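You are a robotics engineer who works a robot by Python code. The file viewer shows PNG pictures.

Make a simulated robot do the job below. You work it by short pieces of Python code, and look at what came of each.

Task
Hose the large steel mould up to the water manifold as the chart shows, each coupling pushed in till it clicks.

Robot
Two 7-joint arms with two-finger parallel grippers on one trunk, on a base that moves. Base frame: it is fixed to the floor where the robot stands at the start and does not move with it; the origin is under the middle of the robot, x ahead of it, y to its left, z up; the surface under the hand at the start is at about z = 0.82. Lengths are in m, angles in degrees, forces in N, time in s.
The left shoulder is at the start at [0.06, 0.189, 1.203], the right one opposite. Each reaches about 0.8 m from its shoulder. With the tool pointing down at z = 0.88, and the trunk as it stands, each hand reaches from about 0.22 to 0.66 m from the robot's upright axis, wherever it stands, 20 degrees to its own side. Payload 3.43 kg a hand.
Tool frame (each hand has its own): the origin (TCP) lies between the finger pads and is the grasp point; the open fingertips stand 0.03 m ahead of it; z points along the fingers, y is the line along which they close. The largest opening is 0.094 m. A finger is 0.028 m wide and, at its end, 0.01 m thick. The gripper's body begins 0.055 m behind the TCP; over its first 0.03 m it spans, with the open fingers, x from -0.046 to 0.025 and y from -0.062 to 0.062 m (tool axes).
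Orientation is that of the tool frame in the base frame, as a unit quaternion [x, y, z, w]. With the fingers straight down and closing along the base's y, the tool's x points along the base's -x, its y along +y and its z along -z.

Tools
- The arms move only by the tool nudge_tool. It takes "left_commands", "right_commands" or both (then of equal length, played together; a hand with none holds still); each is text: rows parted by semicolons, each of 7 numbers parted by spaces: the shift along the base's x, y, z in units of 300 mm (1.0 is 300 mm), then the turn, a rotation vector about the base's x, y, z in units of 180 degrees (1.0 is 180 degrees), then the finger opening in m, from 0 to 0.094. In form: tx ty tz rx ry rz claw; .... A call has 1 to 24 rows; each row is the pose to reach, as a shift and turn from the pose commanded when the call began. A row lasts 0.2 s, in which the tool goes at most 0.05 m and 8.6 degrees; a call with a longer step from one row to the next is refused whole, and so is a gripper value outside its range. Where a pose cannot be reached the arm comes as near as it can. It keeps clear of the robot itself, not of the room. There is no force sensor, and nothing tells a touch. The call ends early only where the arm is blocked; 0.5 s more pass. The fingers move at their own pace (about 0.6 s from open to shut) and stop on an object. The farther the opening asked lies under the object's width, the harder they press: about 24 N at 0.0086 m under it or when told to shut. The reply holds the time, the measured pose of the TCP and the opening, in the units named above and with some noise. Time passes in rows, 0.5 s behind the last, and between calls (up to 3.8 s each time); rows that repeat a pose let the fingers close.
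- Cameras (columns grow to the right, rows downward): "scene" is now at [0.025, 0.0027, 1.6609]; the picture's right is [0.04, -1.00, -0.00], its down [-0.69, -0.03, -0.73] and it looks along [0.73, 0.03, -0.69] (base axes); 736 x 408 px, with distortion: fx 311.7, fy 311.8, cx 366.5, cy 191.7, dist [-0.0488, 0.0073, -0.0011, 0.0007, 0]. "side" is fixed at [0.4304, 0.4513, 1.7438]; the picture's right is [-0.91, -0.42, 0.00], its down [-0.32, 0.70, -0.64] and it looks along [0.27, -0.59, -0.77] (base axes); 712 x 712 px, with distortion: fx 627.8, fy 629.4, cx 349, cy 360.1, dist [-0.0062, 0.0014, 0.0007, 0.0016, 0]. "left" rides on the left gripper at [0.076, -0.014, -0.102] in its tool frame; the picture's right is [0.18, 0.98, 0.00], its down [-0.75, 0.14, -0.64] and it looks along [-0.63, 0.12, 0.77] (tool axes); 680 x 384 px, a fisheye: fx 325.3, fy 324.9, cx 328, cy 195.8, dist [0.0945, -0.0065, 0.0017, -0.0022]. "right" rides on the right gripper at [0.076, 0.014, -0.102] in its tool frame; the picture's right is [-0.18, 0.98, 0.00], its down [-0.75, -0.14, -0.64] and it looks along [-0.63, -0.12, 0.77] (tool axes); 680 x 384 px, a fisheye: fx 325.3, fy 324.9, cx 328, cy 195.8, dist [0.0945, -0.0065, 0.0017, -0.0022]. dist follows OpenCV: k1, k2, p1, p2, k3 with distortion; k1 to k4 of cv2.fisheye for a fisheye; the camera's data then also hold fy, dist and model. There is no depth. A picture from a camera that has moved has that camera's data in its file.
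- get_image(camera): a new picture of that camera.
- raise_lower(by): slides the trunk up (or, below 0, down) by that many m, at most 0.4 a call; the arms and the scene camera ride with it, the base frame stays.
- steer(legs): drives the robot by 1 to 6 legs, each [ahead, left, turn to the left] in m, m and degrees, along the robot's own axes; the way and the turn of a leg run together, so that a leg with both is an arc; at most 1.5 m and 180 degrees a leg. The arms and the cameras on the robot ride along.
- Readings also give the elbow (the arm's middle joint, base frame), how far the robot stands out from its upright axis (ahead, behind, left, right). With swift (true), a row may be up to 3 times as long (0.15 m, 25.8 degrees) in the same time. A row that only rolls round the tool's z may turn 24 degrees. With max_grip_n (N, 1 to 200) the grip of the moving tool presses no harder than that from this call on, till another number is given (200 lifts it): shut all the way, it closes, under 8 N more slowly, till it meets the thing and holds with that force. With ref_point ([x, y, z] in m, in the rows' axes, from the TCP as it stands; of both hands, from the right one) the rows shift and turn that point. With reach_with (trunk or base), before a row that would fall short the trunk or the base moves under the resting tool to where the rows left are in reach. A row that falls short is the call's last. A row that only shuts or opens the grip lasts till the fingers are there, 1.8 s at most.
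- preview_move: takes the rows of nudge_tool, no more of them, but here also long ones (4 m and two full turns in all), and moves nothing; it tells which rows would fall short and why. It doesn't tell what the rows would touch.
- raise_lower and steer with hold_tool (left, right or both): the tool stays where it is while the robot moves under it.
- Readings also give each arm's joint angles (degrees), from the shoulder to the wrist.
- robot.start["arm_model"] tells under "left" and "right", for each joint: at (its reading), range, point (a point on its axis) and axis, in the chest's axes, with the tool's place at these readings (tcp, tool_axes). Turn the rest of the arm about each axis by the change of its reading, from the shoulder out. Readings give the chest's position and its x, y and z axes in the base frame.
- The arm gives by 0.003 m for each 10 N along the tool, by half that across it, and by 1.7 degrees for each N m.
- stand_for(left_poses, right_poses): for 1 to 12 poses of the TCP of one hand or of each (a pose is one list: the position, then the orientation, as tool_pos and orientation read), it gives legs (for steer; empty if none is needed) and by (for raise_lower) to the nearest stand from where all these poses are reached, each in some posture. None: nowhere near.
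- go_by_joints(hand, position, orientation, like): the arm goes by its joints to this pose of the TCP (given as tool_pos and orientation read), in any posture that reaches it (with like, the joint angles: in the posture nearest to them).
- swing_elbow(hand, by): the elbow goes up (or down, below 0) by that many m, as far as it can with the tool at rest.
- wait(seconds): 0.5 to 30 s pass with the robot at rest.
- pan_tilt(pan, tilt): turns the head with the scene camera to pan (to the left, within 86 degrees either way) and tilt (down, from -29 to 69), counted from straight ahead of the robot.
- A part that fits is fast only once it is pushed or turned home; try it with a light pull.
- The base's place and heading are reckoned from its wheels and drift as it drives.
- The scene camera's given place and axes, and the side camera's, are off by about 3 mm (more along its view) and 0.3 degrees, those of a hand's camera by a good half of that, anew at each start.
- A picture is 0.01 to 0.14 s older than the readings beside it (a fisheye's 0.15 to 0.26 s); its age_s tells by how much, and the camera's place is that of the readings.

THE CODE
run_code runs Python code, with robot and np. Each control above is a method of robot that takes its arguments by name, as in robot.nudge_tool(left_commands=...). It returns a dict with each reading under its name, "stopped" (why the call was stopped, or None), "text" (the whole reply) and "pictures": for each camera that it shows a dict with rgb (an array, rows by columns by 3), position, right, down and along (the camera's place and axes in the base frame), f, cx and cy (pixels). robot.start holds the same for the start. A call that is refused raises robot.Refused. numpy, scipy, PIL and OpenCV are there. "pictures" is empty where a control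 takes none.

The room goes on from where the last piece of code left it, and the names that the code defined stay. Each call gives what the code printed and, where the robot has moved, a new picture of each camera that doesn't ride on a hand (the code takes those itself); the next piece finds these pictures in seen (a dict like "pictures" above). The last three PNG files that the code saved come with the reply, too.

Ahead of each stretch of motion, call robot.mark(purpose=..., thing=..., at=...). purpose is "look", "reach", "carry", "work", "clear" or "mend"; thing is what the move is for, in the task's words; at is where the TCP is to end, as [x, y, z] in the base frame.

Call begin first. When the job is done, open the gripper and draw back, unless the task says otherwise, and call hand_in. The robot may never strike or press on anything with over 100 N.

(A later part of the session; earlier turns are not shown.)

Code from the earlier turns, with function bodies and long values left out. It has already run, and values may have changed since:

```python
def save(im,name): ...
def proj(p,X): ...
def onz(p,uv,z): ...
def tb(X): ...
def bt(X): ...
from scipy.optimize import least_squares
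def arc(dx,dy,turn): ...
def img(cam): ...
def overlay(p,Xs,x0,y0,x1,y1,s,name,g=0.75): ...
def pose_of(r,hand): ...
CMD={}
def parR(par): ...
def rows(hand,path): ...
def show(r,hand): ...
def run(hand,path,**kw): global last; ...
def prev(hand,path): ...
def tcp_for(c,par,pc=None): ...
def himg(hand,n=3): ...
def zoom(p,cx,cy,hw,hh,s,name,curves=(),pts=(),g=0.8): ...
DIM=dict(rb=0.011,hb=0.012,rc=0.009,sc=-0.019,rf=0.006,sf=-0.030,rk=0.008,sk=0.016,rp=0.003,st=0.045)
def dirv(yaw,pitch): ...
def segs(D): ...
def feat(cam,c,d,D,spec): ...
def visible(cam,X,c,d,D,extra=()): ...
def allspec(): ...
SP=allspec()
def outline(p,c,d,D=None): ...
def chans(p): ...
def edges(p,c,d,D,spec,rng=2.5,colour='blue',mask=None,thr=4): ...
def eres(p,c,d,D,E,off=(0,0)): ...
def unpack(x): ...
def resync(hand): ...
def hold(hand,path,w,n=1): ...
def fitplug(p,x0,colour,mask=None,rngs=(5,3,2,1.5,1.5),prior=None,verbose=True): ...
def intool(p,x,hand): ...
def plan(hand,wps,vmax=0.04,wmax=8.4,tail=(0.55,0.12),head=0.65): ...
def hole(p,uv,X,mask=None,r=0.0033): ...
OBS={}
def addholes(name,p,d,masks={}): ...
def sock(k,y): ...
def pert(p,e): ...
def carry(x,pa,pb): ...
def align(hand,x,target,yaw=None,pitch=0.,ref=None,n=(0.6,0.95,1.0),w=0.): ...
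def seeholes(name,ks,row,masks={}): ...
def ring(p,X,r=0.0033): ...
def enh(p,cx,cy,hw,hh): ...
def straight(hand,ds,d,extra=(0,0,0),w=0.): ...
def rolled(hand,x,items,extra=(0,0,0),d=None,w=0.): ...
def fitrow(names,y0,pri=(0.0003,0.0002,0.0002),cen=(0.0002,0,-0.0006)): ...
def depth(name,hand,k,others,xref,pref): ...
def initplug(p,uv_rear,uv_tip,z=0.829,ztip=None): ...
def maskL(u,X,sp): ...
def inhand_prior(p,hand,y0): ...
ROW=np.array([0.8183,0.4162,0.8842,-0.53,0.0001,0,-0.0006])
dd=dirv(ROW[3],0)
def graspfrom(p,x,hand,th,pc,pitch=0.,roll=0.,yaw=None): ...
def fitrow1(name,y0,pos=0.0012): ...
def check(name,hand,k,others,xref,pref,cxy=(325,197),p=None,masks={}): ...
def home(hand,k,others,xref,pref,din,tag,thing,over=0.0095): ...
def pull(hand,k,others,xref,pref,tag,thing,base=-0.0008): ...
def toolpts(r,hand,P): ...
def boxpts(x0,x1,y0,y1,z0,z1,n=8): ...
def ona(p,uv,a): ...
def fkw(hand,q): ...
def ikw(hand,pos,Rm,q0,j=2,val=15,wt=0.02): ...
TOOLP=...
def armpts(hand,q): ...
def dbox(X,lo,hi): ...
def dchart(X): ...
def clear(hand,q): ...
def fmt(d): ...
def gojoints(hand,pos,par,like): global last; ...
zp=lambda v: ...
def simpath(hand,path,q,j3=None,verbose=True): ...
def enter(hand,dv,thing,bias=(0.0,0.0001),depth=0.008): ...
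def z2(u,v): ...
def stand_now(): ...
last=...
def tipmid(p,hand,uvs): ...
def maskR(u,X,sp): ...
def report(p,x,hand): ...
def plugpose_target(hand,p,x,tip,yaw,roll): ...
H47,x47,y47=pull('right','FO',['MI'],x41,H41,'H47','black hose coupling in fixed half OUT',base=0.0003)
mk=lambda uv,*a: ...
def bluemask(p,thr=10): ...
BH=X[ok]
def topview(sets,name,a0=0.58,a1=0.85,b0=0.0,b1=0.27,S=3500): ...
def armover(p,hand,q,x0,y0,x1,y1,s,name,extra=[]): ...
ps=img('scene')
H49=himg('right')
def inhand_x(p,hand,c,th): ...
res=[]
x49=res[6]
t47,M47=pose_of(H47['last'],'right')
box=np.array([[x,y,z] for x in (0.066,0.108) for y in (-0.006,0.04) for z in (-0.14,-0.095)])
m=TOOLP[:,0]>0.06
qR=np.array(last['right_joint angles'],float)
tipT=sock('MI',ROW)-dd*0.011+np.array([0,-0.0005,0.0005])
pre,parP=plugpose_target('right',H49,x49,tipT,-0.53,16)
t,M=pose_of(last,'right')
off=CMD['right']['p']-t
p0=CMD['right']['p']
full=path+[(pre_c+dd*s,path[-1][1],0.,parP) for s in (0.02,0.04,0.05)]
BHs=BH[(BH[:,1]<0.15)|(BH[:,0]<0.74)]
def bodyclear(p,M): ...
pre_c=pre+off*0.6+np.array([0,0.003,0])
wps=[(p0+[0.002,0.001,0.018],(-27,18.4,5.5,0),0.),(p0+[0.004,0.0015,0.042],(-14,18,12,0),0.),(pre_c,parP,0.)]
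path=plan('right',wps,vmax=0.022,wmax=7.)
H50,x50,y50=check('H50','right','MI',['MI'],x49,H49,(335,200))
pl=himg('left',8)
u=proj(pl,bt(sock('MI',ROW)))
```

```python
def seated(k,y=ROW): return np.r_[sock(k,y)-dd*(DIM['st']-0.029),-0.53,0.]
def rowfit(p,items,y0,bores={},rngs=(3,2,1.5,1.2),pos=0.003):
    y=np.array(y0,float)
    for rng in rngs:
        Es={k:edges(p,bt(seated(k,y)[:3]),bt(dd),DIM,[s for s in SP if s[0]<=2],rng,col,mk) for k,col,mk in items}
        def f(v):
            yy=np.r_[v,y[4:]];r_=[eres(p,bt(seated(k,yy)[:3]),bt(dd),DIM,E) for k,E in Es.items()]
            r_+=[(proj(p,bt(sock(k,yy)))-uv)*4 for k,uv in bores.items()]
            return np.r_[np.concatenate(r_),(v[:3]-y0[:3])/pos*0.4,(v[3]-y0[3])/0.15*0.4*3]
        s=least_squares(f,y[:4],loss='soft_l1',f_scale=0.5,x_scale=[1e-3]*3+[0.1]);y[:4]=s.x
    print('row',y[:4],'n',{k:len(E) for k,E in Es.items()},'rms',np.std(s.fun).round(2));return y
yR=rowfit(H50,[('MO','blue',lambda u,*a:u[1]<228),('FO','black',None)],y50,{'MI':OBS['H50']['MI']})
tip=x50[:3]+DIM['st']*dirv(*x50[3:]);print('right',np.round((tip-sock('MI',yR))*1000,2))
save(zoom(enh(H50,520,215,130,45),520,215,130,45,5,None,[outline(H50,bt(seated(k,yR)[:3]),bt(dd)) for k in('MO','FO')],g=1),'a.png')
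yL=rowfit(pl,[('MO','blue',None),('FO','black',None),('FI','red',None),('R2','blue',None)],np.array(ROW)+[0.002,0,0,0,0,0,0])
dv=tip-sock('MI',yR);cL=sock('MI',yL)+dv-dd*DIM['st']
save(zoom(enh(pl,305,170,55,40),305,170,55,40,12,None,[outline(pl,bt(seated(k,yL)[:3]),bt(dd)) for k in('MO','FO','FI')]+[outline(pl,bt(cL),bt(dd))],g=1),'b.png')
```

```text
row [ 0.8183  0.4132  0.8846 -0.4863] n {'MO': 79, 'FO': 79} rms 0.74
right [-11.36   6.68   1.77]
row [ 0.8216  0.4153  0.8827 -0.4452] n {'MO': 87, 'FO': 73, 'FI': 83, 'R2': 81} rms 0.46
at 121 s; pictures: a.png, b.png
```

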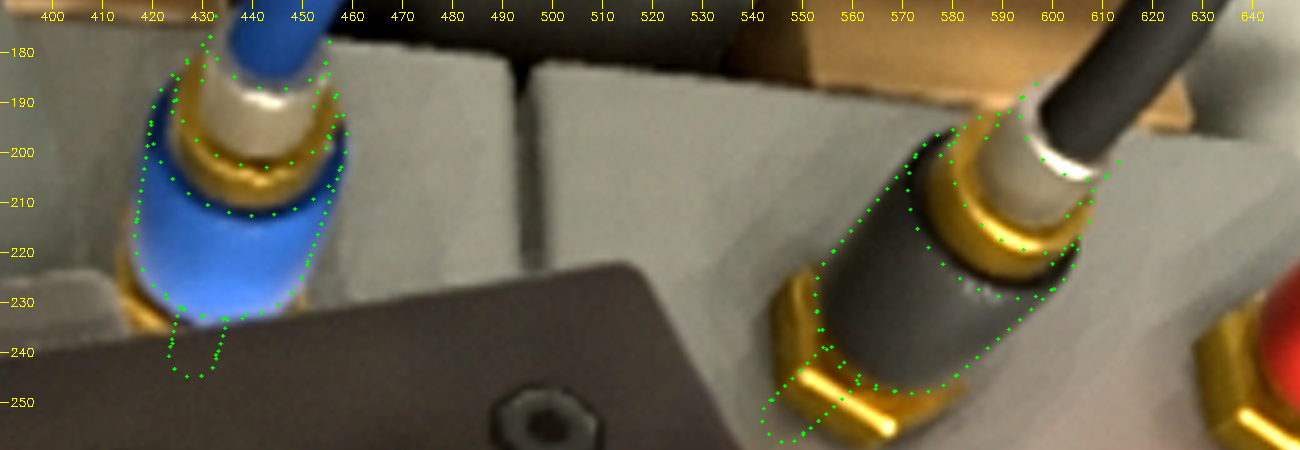

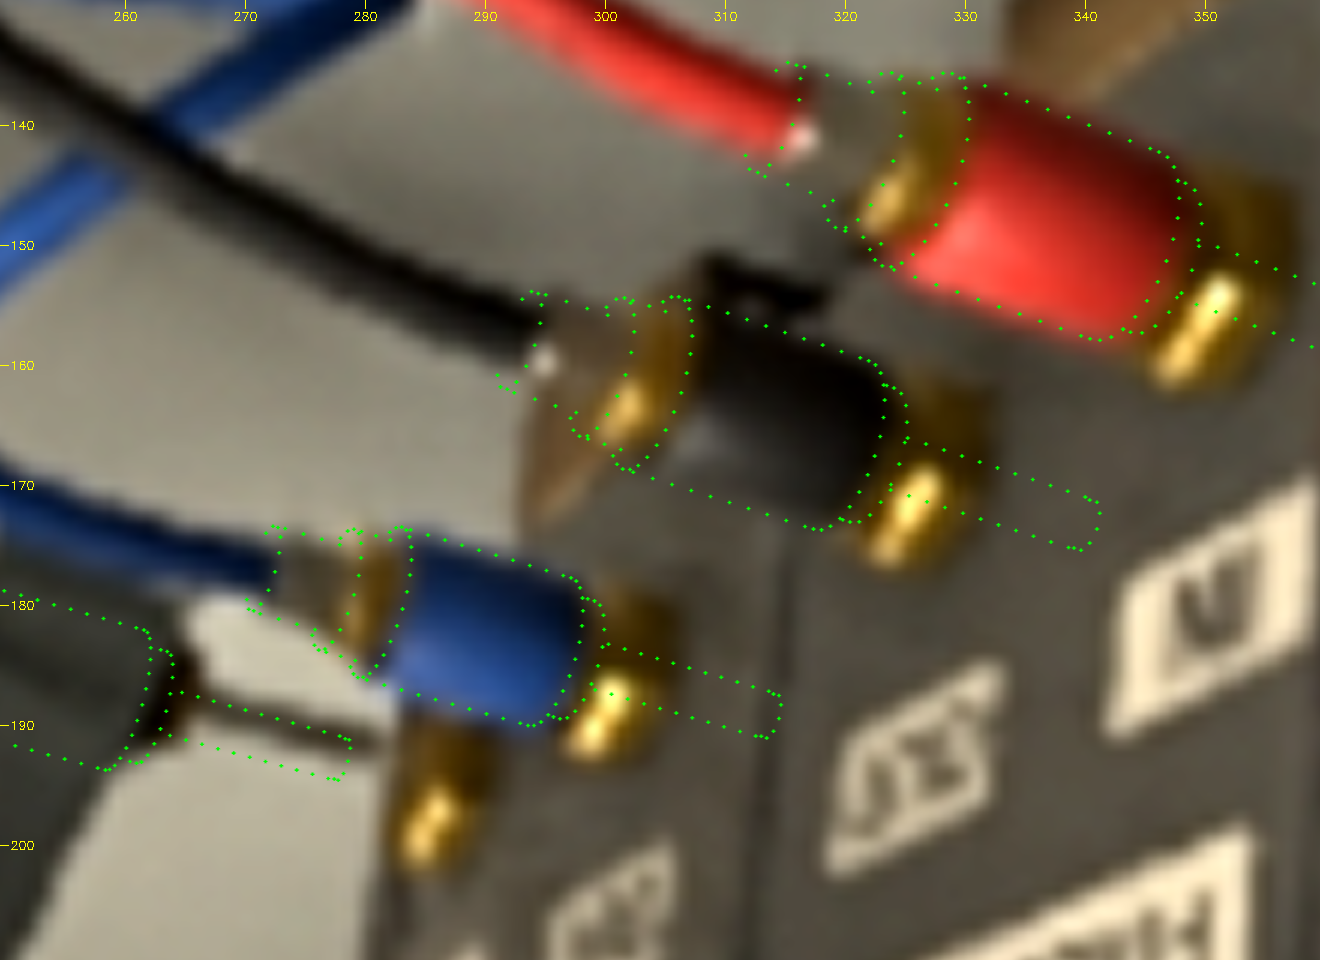

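```python
g=pl['rgb'].astype(float)
def glint(u,r=6):
    x0,y0=int(u[0])-r,int(u[1])-r;s=g[y0:y0+2*r+1,x0:x0+2*r+1,0];w=np.maximum(s-0.55*s.max(),0);yy,xx=np.mgrid[:s.shape[0],:s.shape[1]]
    return np.array([x0+(w*xx).sum()/w.sum(),y0+(w*yy).sum()/w.sum()])
for k,u in (('FI',(350,157)),('FO',(325,172)),('MO',(300,189)),('MI',(285,198))):
    c=glint(u,5);pr_=proj(pl,bt(sock(k,yL)));print(k,c.round(2),pr_.round(2),(c-pr_).round(2))
X=sock('MI',yL);J=np.array([proj(pl,bt(X+e*0.001))-proj(pl,bt(X)) for e in np.eye(3)]).T;print(J)
print(np.round(g.mean(2)[184:197,264:285]).astype(int))
```

```text
FI [349.72 156.43] [345.65 150.86] [4.07 5.58]
FO [325.38 171.92] [321.84 167.31] [3.54 4.61]
MO [299.73 189.2 ] [297.31 184.39] [2.41 4.81]
MI [283.82 198.04] [282.85 194.53] [0.97 3.51]
[[ 0.5345  0.2147 -0.081 ]
 [ 0.1438 -0.1549  0.5415]]
[[ 21  26  56  90 109 110 107 107 107 107 107 106 104  95  80  62  42  35  44  61  66]
 [ 14  12  39  83 108 110 108 107 107 106 106 106 107 106  97  80  51  41  52  64  68]
 [ 10  13  34  74  96 102 104 106 106 106 106 107 108 108 106  97  71  64  69  66  64]
 [ 11  16  26  48  66  79  92  97  99 102 104 104 107 107 108 107  97  96  90  68  60]
 [ 12  20  27  34  43  51  62  67  70  74  80  89  98 101 103 107 106 106  95  60  47]
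 [ 15  30  44  45  41  38  41  42  43  47  54  65  77  80  84  90  94  99  91  52  36]
 [ 22  48  72  69  60  54  51  47  44  41  39  41  44  44  50  58  63  78  79  47  34]
 [ 39  63  88  90  86  84  81  75  66  54  44  37  34  32  34  38  41  55  61  42  36]
 [ 67  81  96 100 100 100  97  93  87  77  69  64  59  50  46  45  45  53  56  42  38]
 [ 96  97  98  99 100 100 101 100 101 100  99  96  91  78  71  70  68  67  61  45  39]
 [100  99  98  98  98  98  99 100 101 101 102 102 101  95  93  94  91  77  58  41  39]
 [ 99  98  98  98  97  97  99  99  99  99 100 100 101 100 100 102 100  80  53  37  37]
 [ 98  97  97  97  98  98  99  99  99  98  98  98  99  99  99 100  98  78  51  36  39]]
at 121 s; pictures: none, as the robot has not moved
```

```python
ex=np.array([0.0035,-0.0063,0.0004])
c=CMD['right'];path=[(c['p']+ex*f,c['M'],0.,c['par']) for f in (0.65,1.0)]
robot.mark(purpose='carry',thing='second black hose coupling to moving half IN',at=[float(v) for v in bt(path[-1][0])])
run('right',path)
H51,x51,y51=check('H51','right','MI',[],x49,H49,(335,200))
pl2=himg('left',8)
yL2=rowfit(pl2,[('MO','blue',None),('FO','black',None),('FI','red',None),('R2','blue',None)],yL)
cL=sock('MI',yL2)-dd*(DIM['st']+0.005)
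save(zoom(enh(pl2,278,190,30,20),278,190,30,20,20,None,[outline(pl2,bt(seated(k,yL2)[:3]),bt(dd)) for k in('MO',)]+[outline(pl2,bt(cL),bt(dd))],g=1),'c.png')
print(proj(pl2,bt(sock('MI',yL2))));print(np.round(pl2['rgb'].mean(2)[184:199,264:285]).astype(int))
print(np.round(chans(H51)[...,0][202:218,334:347]).astype(int))
```

```text
right t 122.0 stopped None tcp [0.7542 0.0805 0.9071] err mm [0.9 1.2 0. ] rot err [ 0.01  0.06 -0.05] w 0.0193 q [-26.6, 39.1, 55.2, 68.0, -70.7, 22.9, 90.5] chest z 1.2657
row [ 0.8183  0.4162  0.8842 -0.53  ] sd [0.0012 0.0012 0.0012 0.15  ] rms 0.0
plug [ 0.7627  0.0747  0.8864 -0.5673 -0.024 ] tip-sock mm [-8.   -1.85  2.75]
row [ 0.8214  0.4153  0.8829 -0.4254] n {'MO': 86, 'FO': 78, 'FI': 83, 'R2': 86} rms 0.44
[282.7988 194.5971]
[[ 25  40  72  95 105 105 104 103 103 104 104 102  97  88  75  57  41  37  47  62  65]
 [ 21  23  50  83 102 105 104 103 103 103 103 102 102  98  91  75  49  42  52  63  66]
 [ 17  12  36  74  98 105 105 104 103 103 102 102 101 101  99  91  67  62  66  63  63]
 [ 14   9  29  65  89  97 101 102 101 102 103 102 101 101 102 100  91  90  85  65  59]
 [ 10   9  23  47  63  70  78  83  87  95 100 101 100 100 100 101 100  99  88  56  43]
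 [  8  12  20  31  37  43  51  57  64  76  80  85  87  88  92  98 102 100  85  48  30]
 [ 11  21  34  39  38  35  36  37  38  43  45  51  58  63  74  89  95  93  78  44  26]
 [ 20  42  67  72  64  53  48  43  37  34  32  33  37  39  46  55  62  67  63  39  30]
 [ 39  62  90  94  87  77  74  69  64  59  49  41  38  33  30  31  34  42  45  34  32]
 [ 64  79  98 100  98  97  97  96  94  89  75  65  60  51  44  41  36  32  30  28  33]
 [ 88  92  98  99  98  98  98  99  98  97  92  88  87  80  76  72  62  46  31  28  31]
 [ 97  97  97  97  96  96  97  97  98  98  98  98  97  94  92  90  84  64  41  30  29]
 [ 96  96  96  96  96  96  96  97  96  96  96  96  95  95  96  97  94  74  46  31  31]
 [ 95  96  96  96  95  95  96  96  96  96  94  93  91  92  93  96  94  71  42  34  48]
 [ 95  95  95  95  95  95  95  96  96  96  94  93  90  90  92  95  90  65  38  44  78]]
[[47 51 53 51 48 46 44 43 45 51 57 57 54]
 [47 51 52 51 48 47 45 43 46 52 57 56 55]
 [49 51 51 51 48 47 46 44 46 52 56 56 54]
 [44 43 46 50 49 48 46 44 46 52 57 57 55]
 [34 30 36 44 47 46 46 43 44 49 57 57 55]
 [21 17 23 30 35 38 40 37 35 43 56 57 55]
 [14 12 15 20 24 27 28 26 26 38 55 57 55]
 [11 11 13 16 17 18 18 15 18 35 54 57 55]
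 [12 12 13 16 15 14 12 10 15 35 54 57 54]
 [15 12 14 15 13 12 10  9 18 37 54 56 54]
 [20 14 14 15 13 12 12 17 28 44 55 55 52]
 [30 22 20 19 19 20 24 32 44 53 57 55 52]
 [46 40 36 35 36 38 43 49 53 57 57 55 52]
 [58 56 52 50 50 53 56 58 57 57 57 55 51]
 [63 62 60 58 58 57 58 59 57 57 58 55 51]
 [65 64 63 62 62 61 60 61 59 58 58 54 52]]
at 122 s; pictures: scene, side, a.png, b.png, c.png
```

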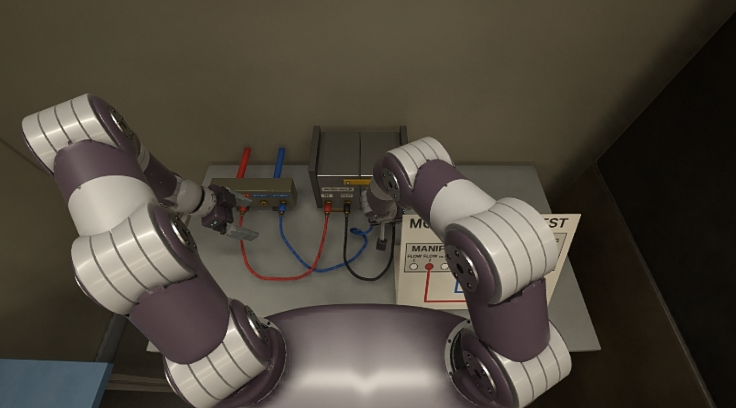

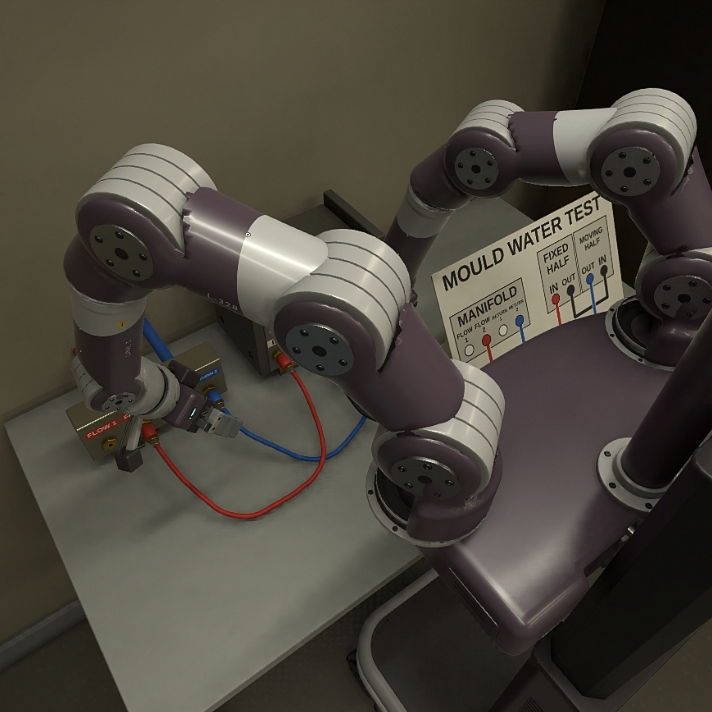

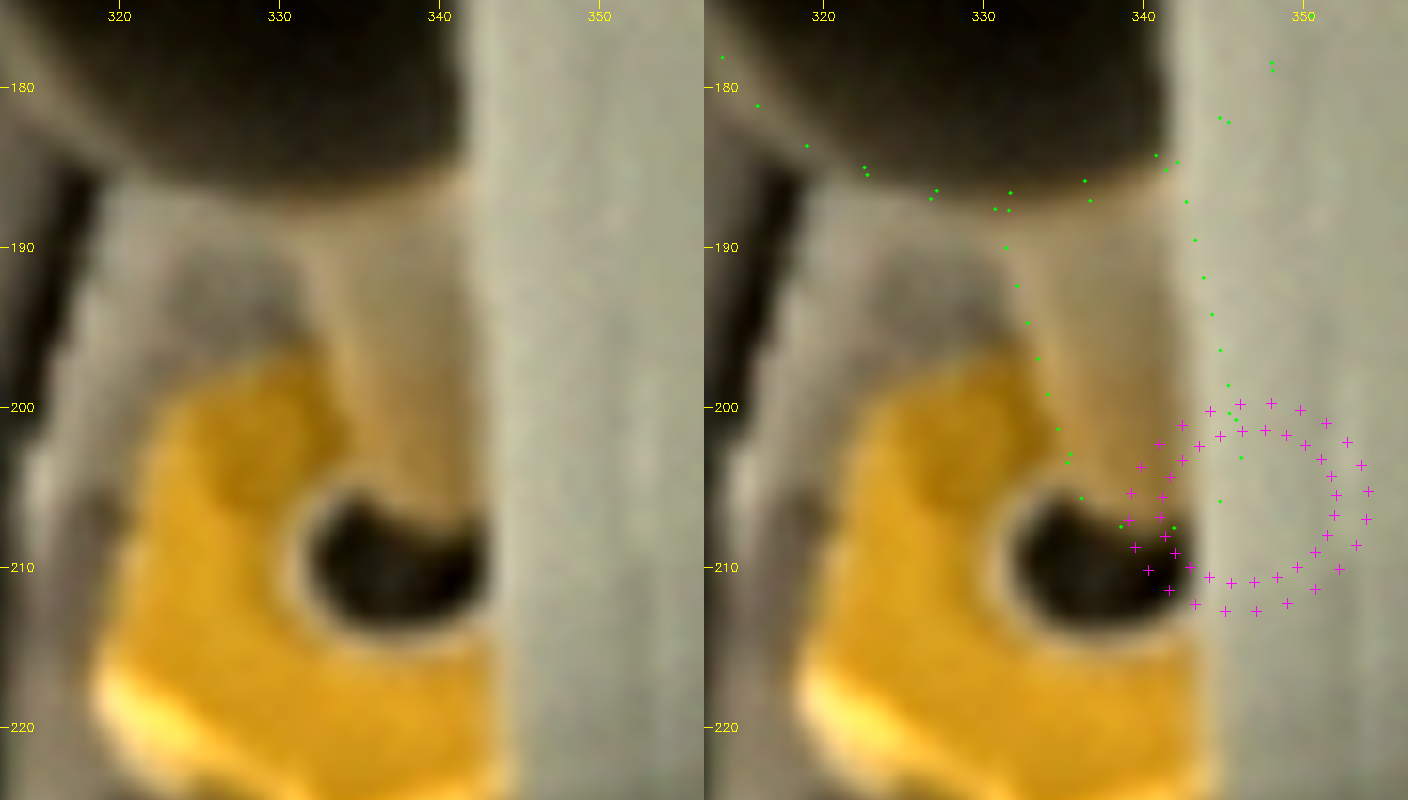

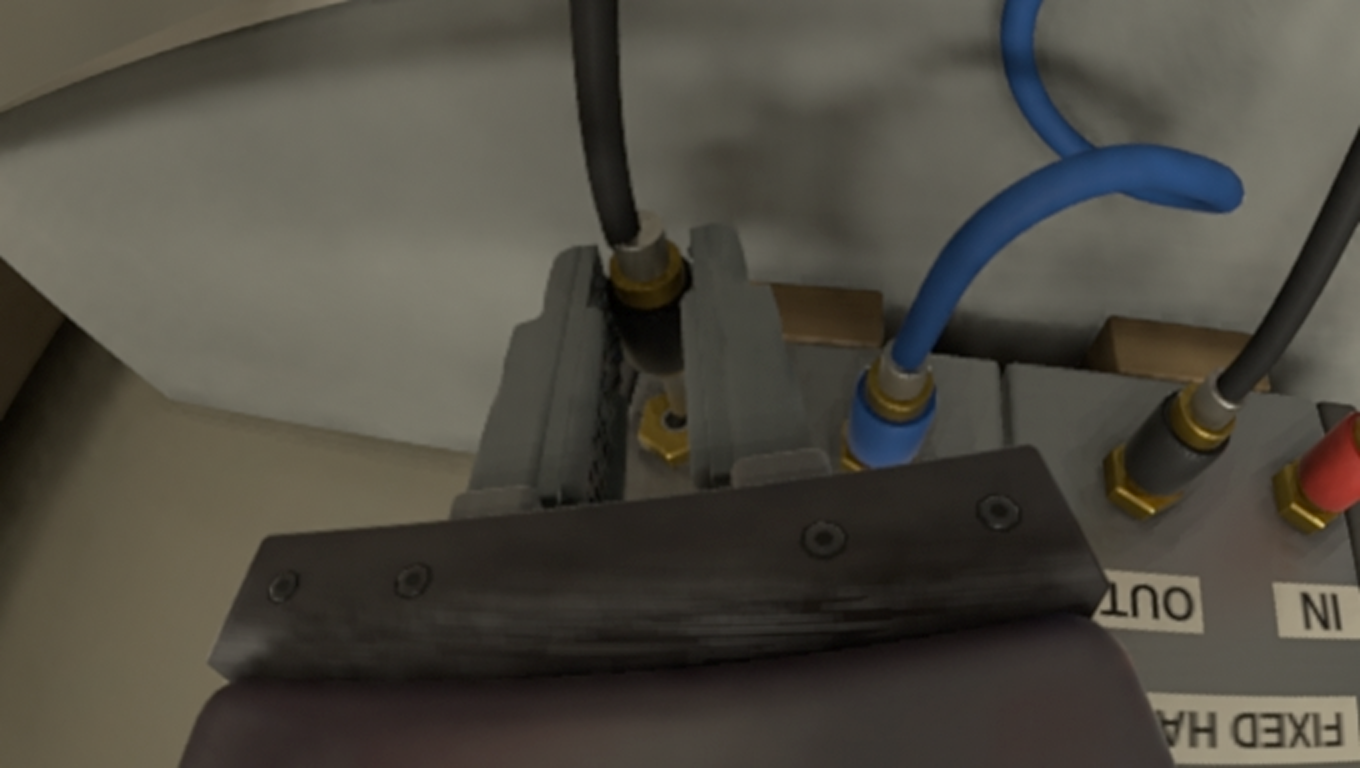

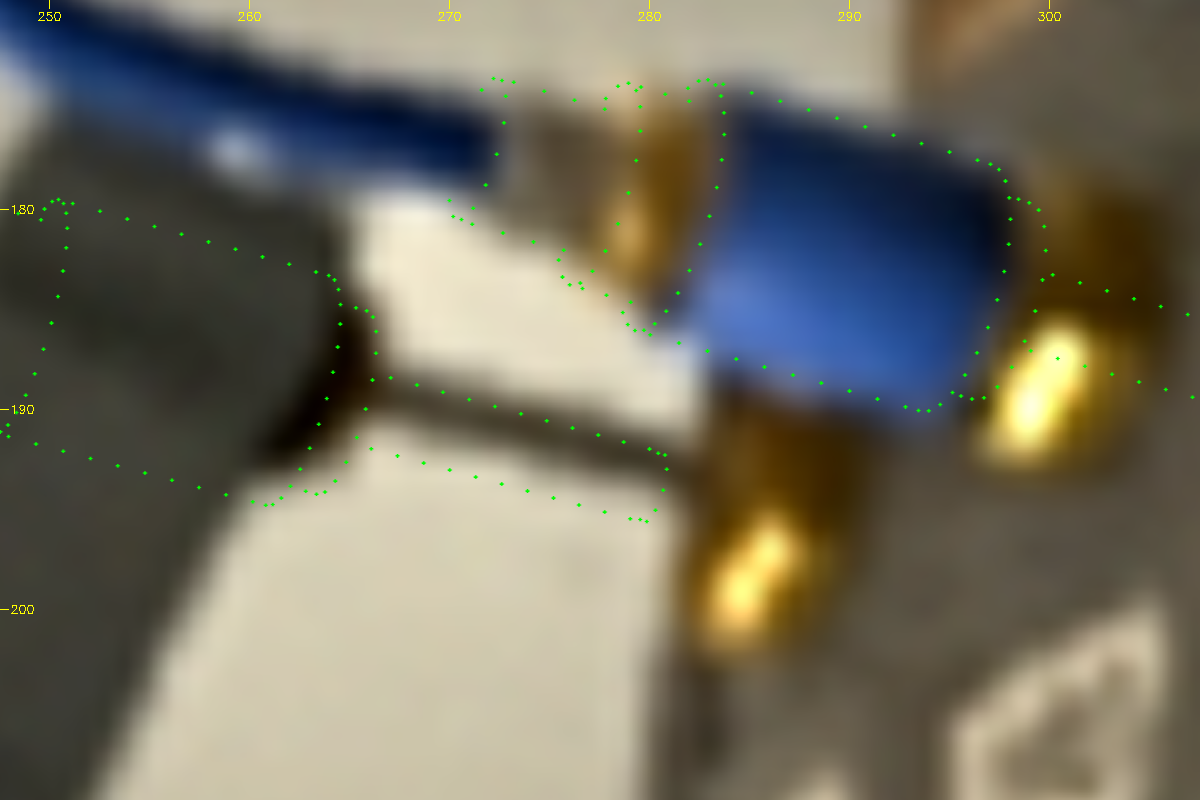

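```python
p_=img('right');print({k:v for k,v in p_.items() if k!='rgb'});print(last['time_s'],pose_of(last,'right')[0])
print(H51['spread'],H51.get('age_s'))
H52,x52,y52=check('H52','right','MI',[],x49,H49,(335,200))
pl2=himg('left',8)
yL2=rowfit(pl2,[('MO','blue',None),('FO','black',None),('FI','red',None),('R2','blue',None)],yL)
cL=sock('MI',yL2)-dd*(DIM['st']+0.005)
save(zoom(enh(pl2,278,190,30,20),278,190,30,20,20,None,[outline(pl2,bt(seated(k,yL2)[:3]),bt(dd)) for k in('MO',)]+[outline(pl2,bt(cL),bt(dd))],g=1),'c.png')
```

```text
{'position': array([ 0.6214, -0.2178,  0.9753]), 'right': array([ 0.6213,  0.7526, -0.2183]), 'down': array([ 0.5055, -0.172 ,  0.8455]), 'along': array([ 0.5987, -0.6357, -0.4872]), 'f': 325.3, 'cx': 328.0, 'cy': 195.8, 'fy': 324.9, 'dist': array([ 0.0945, -0.0065,  0.0017, -0.0022]), 'model': 'fisheye', 'age_s': 0.225, 'reading': {'stopped': None, 'taken': ''}}
122.0 [0.7542 0.0805 0.9071]
[0. 0. 0.] 0.225
row [ 0.8183  0.4162  0.8842 -0.53  ] sd [0.0012 0.0012 0.0012 0.15  ] rms 0.0
plug [ 0.7627  0.0747  0.8864 -0.5673 -0.024 ] tip-sock mm [-8.   -1.85  2.75]
row [ 0.8214  0.4152  0.8828 -0.4357] n {'MO': 86, 'FO': 80, 'FI': 81, 'R2': 84} rms 0.44
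at 122 s; pictures: a.png, b.png, c.png
```

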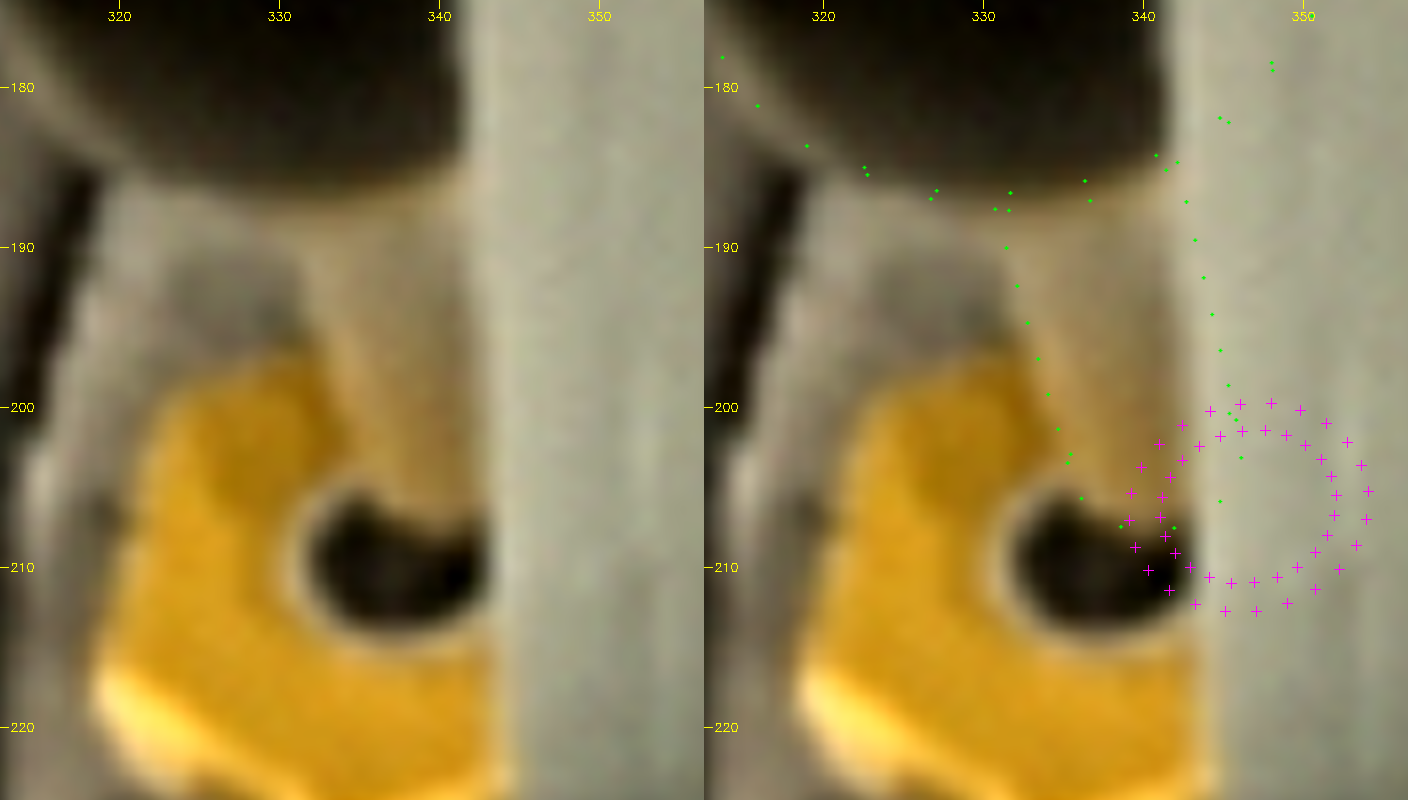

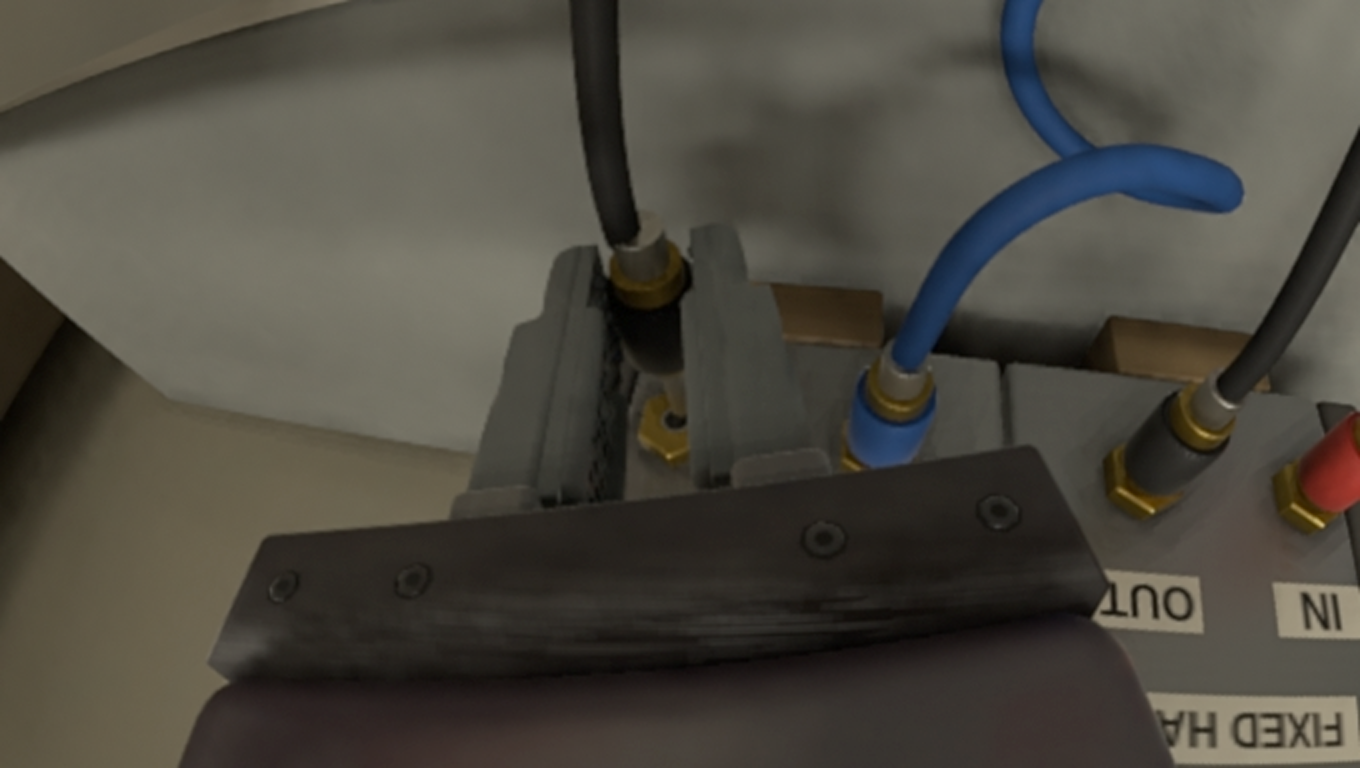

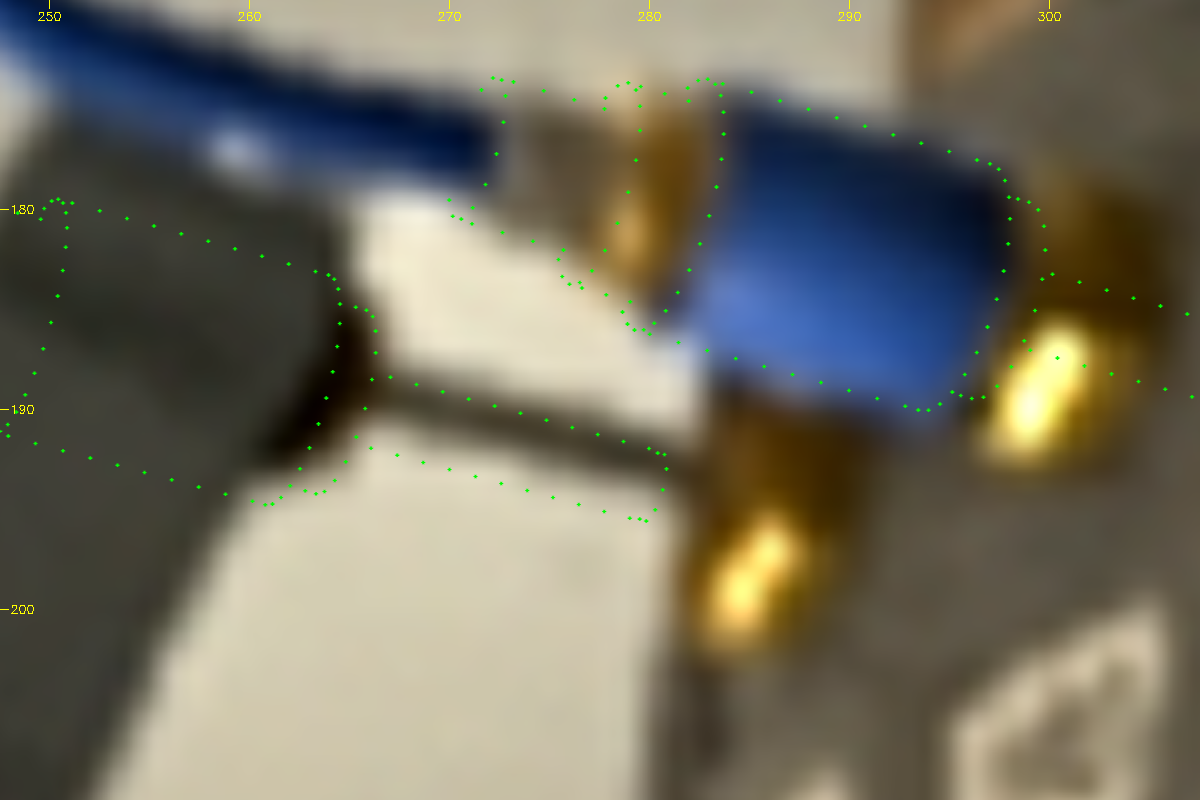

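```python
last=robot.wait(seconds=0.5);show(last,'right')
H52,x52,y52=check('H52','right','MI',[],x49,H49,(335,200))
pl2=himg('left',8)
yL2=rowfit(pl2,[('MO','blue',None),('FO','black',None),('FI','red',None),('R2','blue',None)],yL)
cL=sock('MI',yL2)-dd*(DIM['st']+0.005)
save(zoom(enh(pl2,278,190,30,20),278,190,30,20,20,None,[outline(pl2,bt(seated(k,yL2)[:3]),bt(dd)) for k in('MO',)]+[outline(pl2,bt(cL),bt(dd))],g=1),'c.png')
print(proj(pl2,bt(sock('MI',yL2))));print(np.round(pl2['rgb'].mean(2)[184:199,264:285]).astype(int))
print(np.round(chans(H52)[...,0][202:218,334:347]).astype(int))
```

```text
right t 122.5 stopped None tcp [0.7542 0.081  0.907 ] err mm [ 0.9  1.6 -0.1] rot err [-0.11  0.   -0.09] w 0.0193 q [-26.6, 39.2, 55.1, 68.0, -70.7, 22.9, 90.5] chest z 1.2657
row [ 0.8183  0.4162  0.8842 -0.53  ] sd [0.0012 0.0012 0.0012 0.15  ] rms 0.0
plug [ 0.7627  0.0751  0.8863 -0.5425 -0.0146] tip-sock mm [-7.99 -1.42  2.71]
row [ 0.8217  0.415   0.8827 -0.4431] n {'MO': 86, 'FO': 72, 'FI': 83, 'R2': 84} rms 0.45
[282.8248 194.5831]
[[ 25  52  93 105 107 106 105 105 105 105 105 103  97  88  75  57  40  34  44  61  66]
 [ 21  36  69  91 104 107 105 104 104 103 103 103 102  99  91  75  49  40  50  62  66]
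 [ 17  19  43  77  99 107 106 104 104 103 102 102 102 101 100  91  67  62  66  63  63]
 [ 16  12  33  69  94 105 105 104 105 104 103 103 102 101 101  98  90  89  84  65  58]
 [ 13  13  27  52  73  85  89  94 100 103 102 102 101 100 100 100  98  98  86  56  44]
 [ 11  15  23  35  48  58  64  73  82  86  89  92  94  96  98 100 100  98  83  46  31]
 [ 11  21  30  33  37  38  39  43  47  52  60  70  79  88  93  97  97  94  78  43  29]
 [ 15  33  52  53  51  49  43  41  41  43  48  54  58  64  68  72  76  80  70  43  33]
 [ 25  46  75  79  77  75  70  66  61  54  51  49  45  44  44  47  52  58  56  39  35]
 [ 48  63  93  98  98  98  97  94  85  72  66  60  52  47  42  37  36  38  38  34  36]
 [ 83  87  98 100 100 100 100  99  96  91  88  85  80  75  65  53  48  40  33  32  37]
 [ 98  98  99  99  98  98  98  99  99  98  98  96  94  91  84  76  73  58  40  32  34]
 [ 99  98  98  98  98  97  97  98  97  97  96  96  96  96  95  94  91  73  47  32  33]
 [ 97  96  96  97  97  97  96  96  96  95  94  93  94  95  95  95  93  72  44  35  50]
 [ 95  96  96  97  96  96  96  96  96  95  93  93  93  94  94  94  91  68  40  45  83]]
[[43 49 52 51 48 48 47 46 48 52 55 54 51]
 [43 49 52 52 49 47 47 47 49 52 55 54 51]
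 [44 49 52 52 50 48 48 47 50 53 56 54 53]
 [46 51 52 51 50 50 49 48 49 53 56 54 52]
 [49 52 49 46 47 48 48 46 46 51 56 54 52]
 [49 47 39 32 35 39 41 38 37 44 54 55 52]
 [48 43 32 21 23 28 28 25 24 36 52 54 52]
 [48 41 29 18 16 17 17 13 15 32 52 54 52]
 [49 43 30 18 14 13 12 10 13 31 52 55 52]
 [50 46 33 20 14 11 10  8 12 31 52 54 51]
 [50 49 40 28 18 12  9  8 12 31 50 53 50]
 [51 51 48 40 31 23 17 15 19 33 49 52 51]
 [54 54 52 49 45 41 38 36 38 44 52 53 50]
 [58 57 54 53 54 54 53 51 52 54 56 53 49]
 [61 59 56 55 55 55 54 54 53 54 55 52 49]
 [61 61 60 58 56 56 55 56 54 55 55 51 48]]
at 123 s; pictures: scene, side, a.png, b.png, c.png
```

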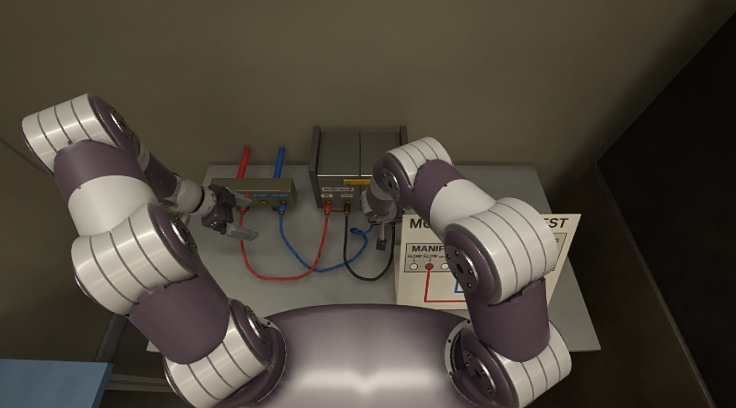

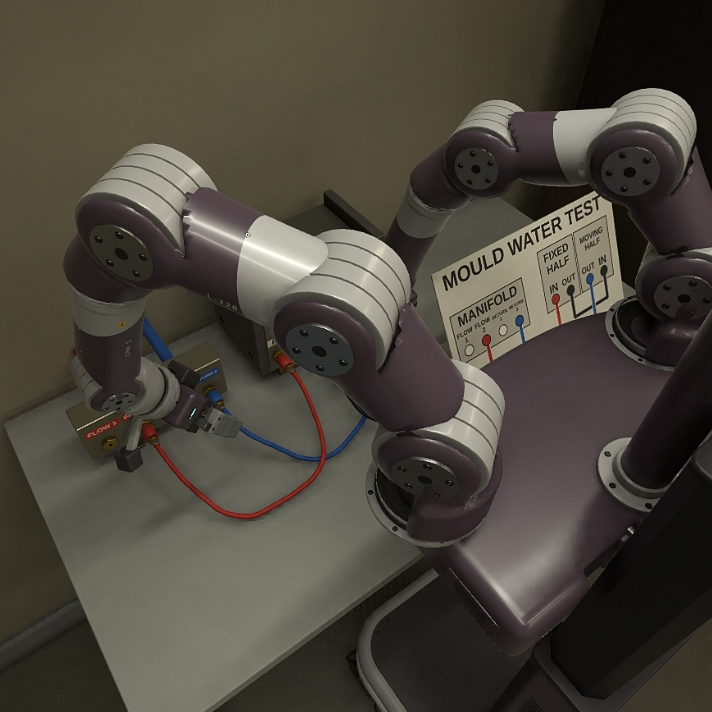

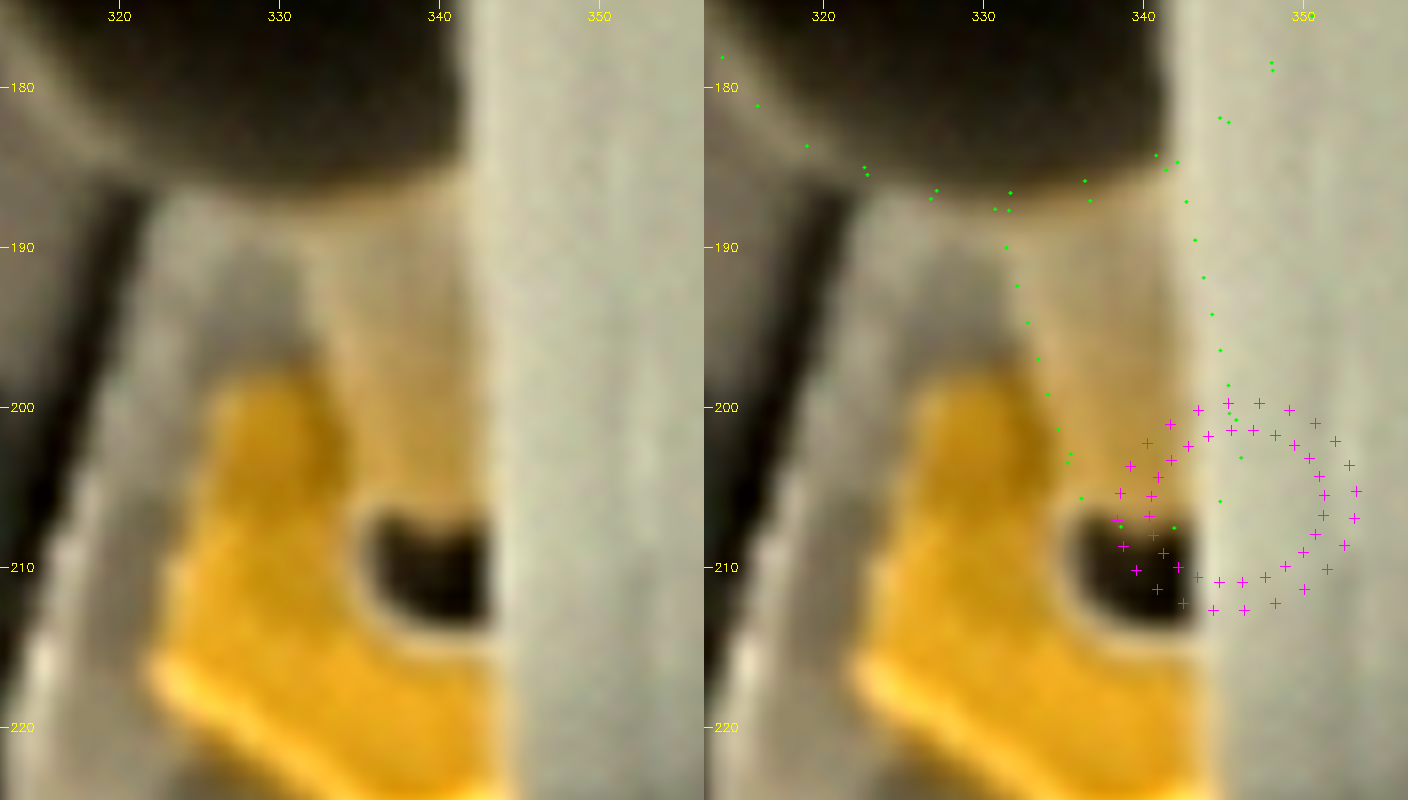

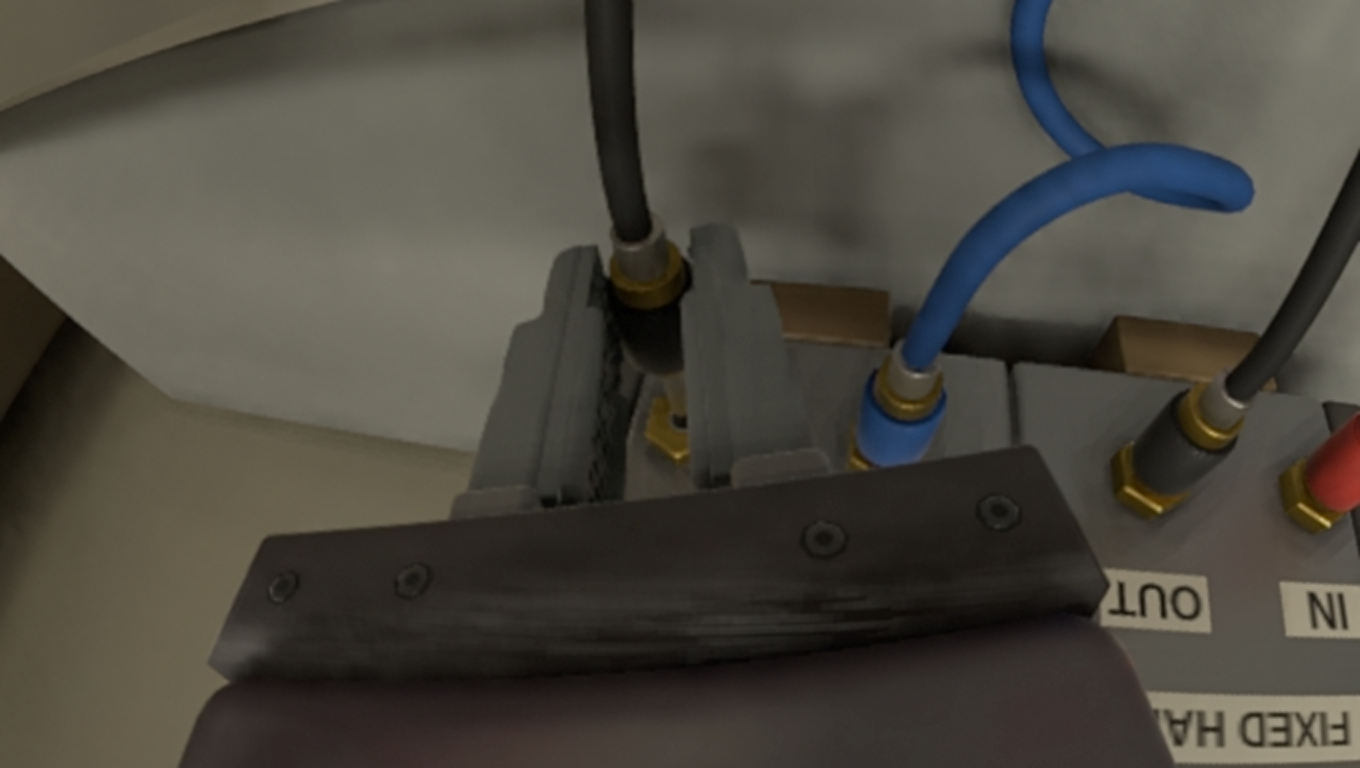

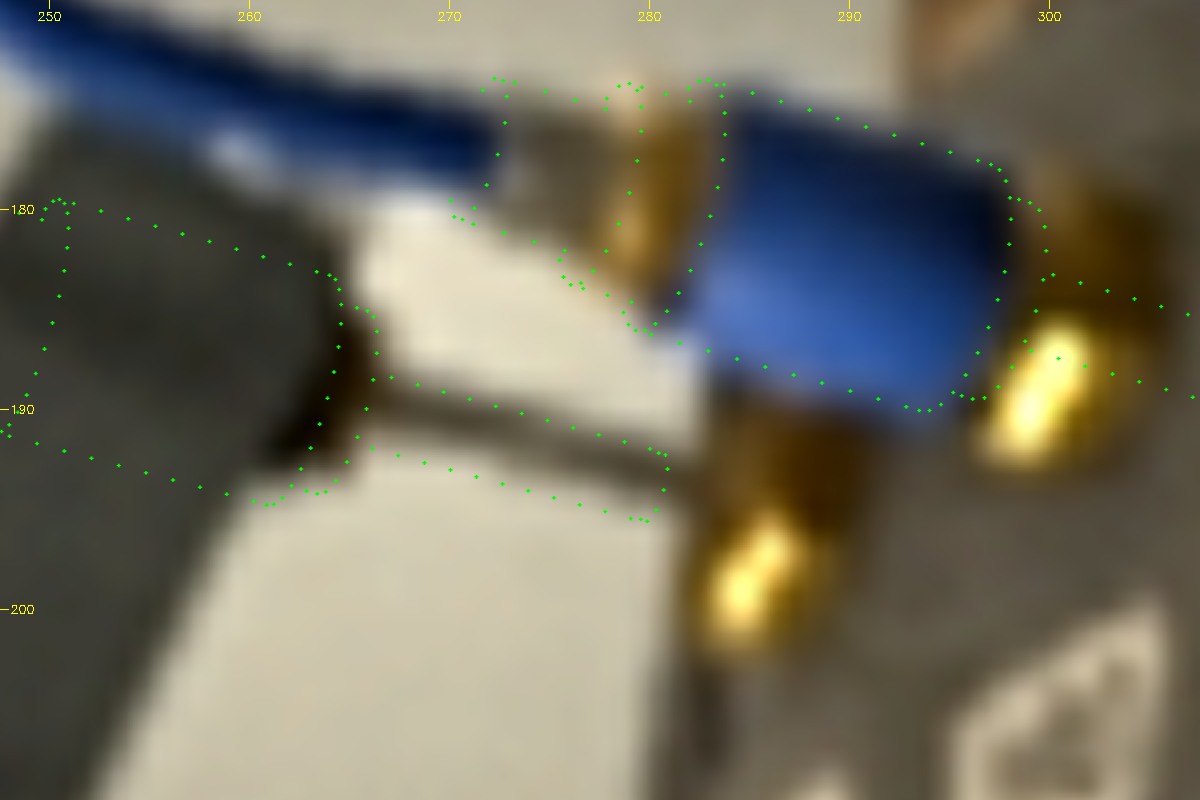

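```python
OBS['H52']['MI']=np.array([341.2,208.9])
tip=x52[:3]+DIM['st']*dirv(*x52[3:]);cam=tb(H52['position'])
S=tb(onz(H52,OBS['H52']['MI'],0.885));ray=(S-cam)/np.linalg.norm(S-cam);print(ray)
for gap in (4,5,6,7,8):
    s=(tip[0]+gap/1000-cam[0])/ray[0];dv=tip-(cam+ray*s);print(gap,np.round(dv*1000,2),'left-cam px',round(-0.2127*dv[1]*1000+0.563*dv[2]*1000,2))
```

```text
[ 0.8606 -0.2166 -0.4609]
4 [-4.   -0.05 -1.64] left-cam px -0.92
5 [-5.    0.2  -1.11] left-cam px -0.67
6 [-6.    0.46 -0.57] left-cam px -0.42
7 [-7.    0.71 -0.04] left-cam px -0.17
8 [-8.    0.96  0.5 ] left-cam px 0.08
at 123 s; pictures: none, as the robot has not moved
```

```python
dv=np.array([-0.0055,0.0003,-0.0007])
enter('right',dv,'second black hose coupling into moving half IN')
H53,x53,y53=check('H53','right','MI',[],x49,H49,(335,195))
pl2=himg('left',8)
cL=sock('MI',yL2)-dd*(DIM['st']-0.008)
save(zoom(enh(pl2,278,190,30,20),278,190,30,20,20,None,[outline(pl2,bt(seated(k,yL2)[:3]),bt(dd)) for k in('MO',)]+[outline(pl2,bt(cL),bt(dd))],g=1),'c.png')
```

```text
extra [ 0.     -0.0003  0.0008]
right t 124.1 stopped None tcp [0.7661 0.0798 0.9072] err mm [-0.6  0.8 -0.7] rot err [ 0.06 -0.18 -0.03] w 0.0193 q [-25.7, 42.9, 49.4, 69.4, -70.6, 22.8, 89.4] chest z 1.2662
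row [ 0.8183  0.4162  0.8842 -0.53  ] sd [0.0012 0.0012 0.0012 0.15  ] rms 0.0
plug [ 0.7765  0.0739  0.8869 -0.591   0.0656] tip-sock mm [ 5.86 -2.65  3.39]
at 124 s; pictures: scene, side, a.png, b.png, c.png
```

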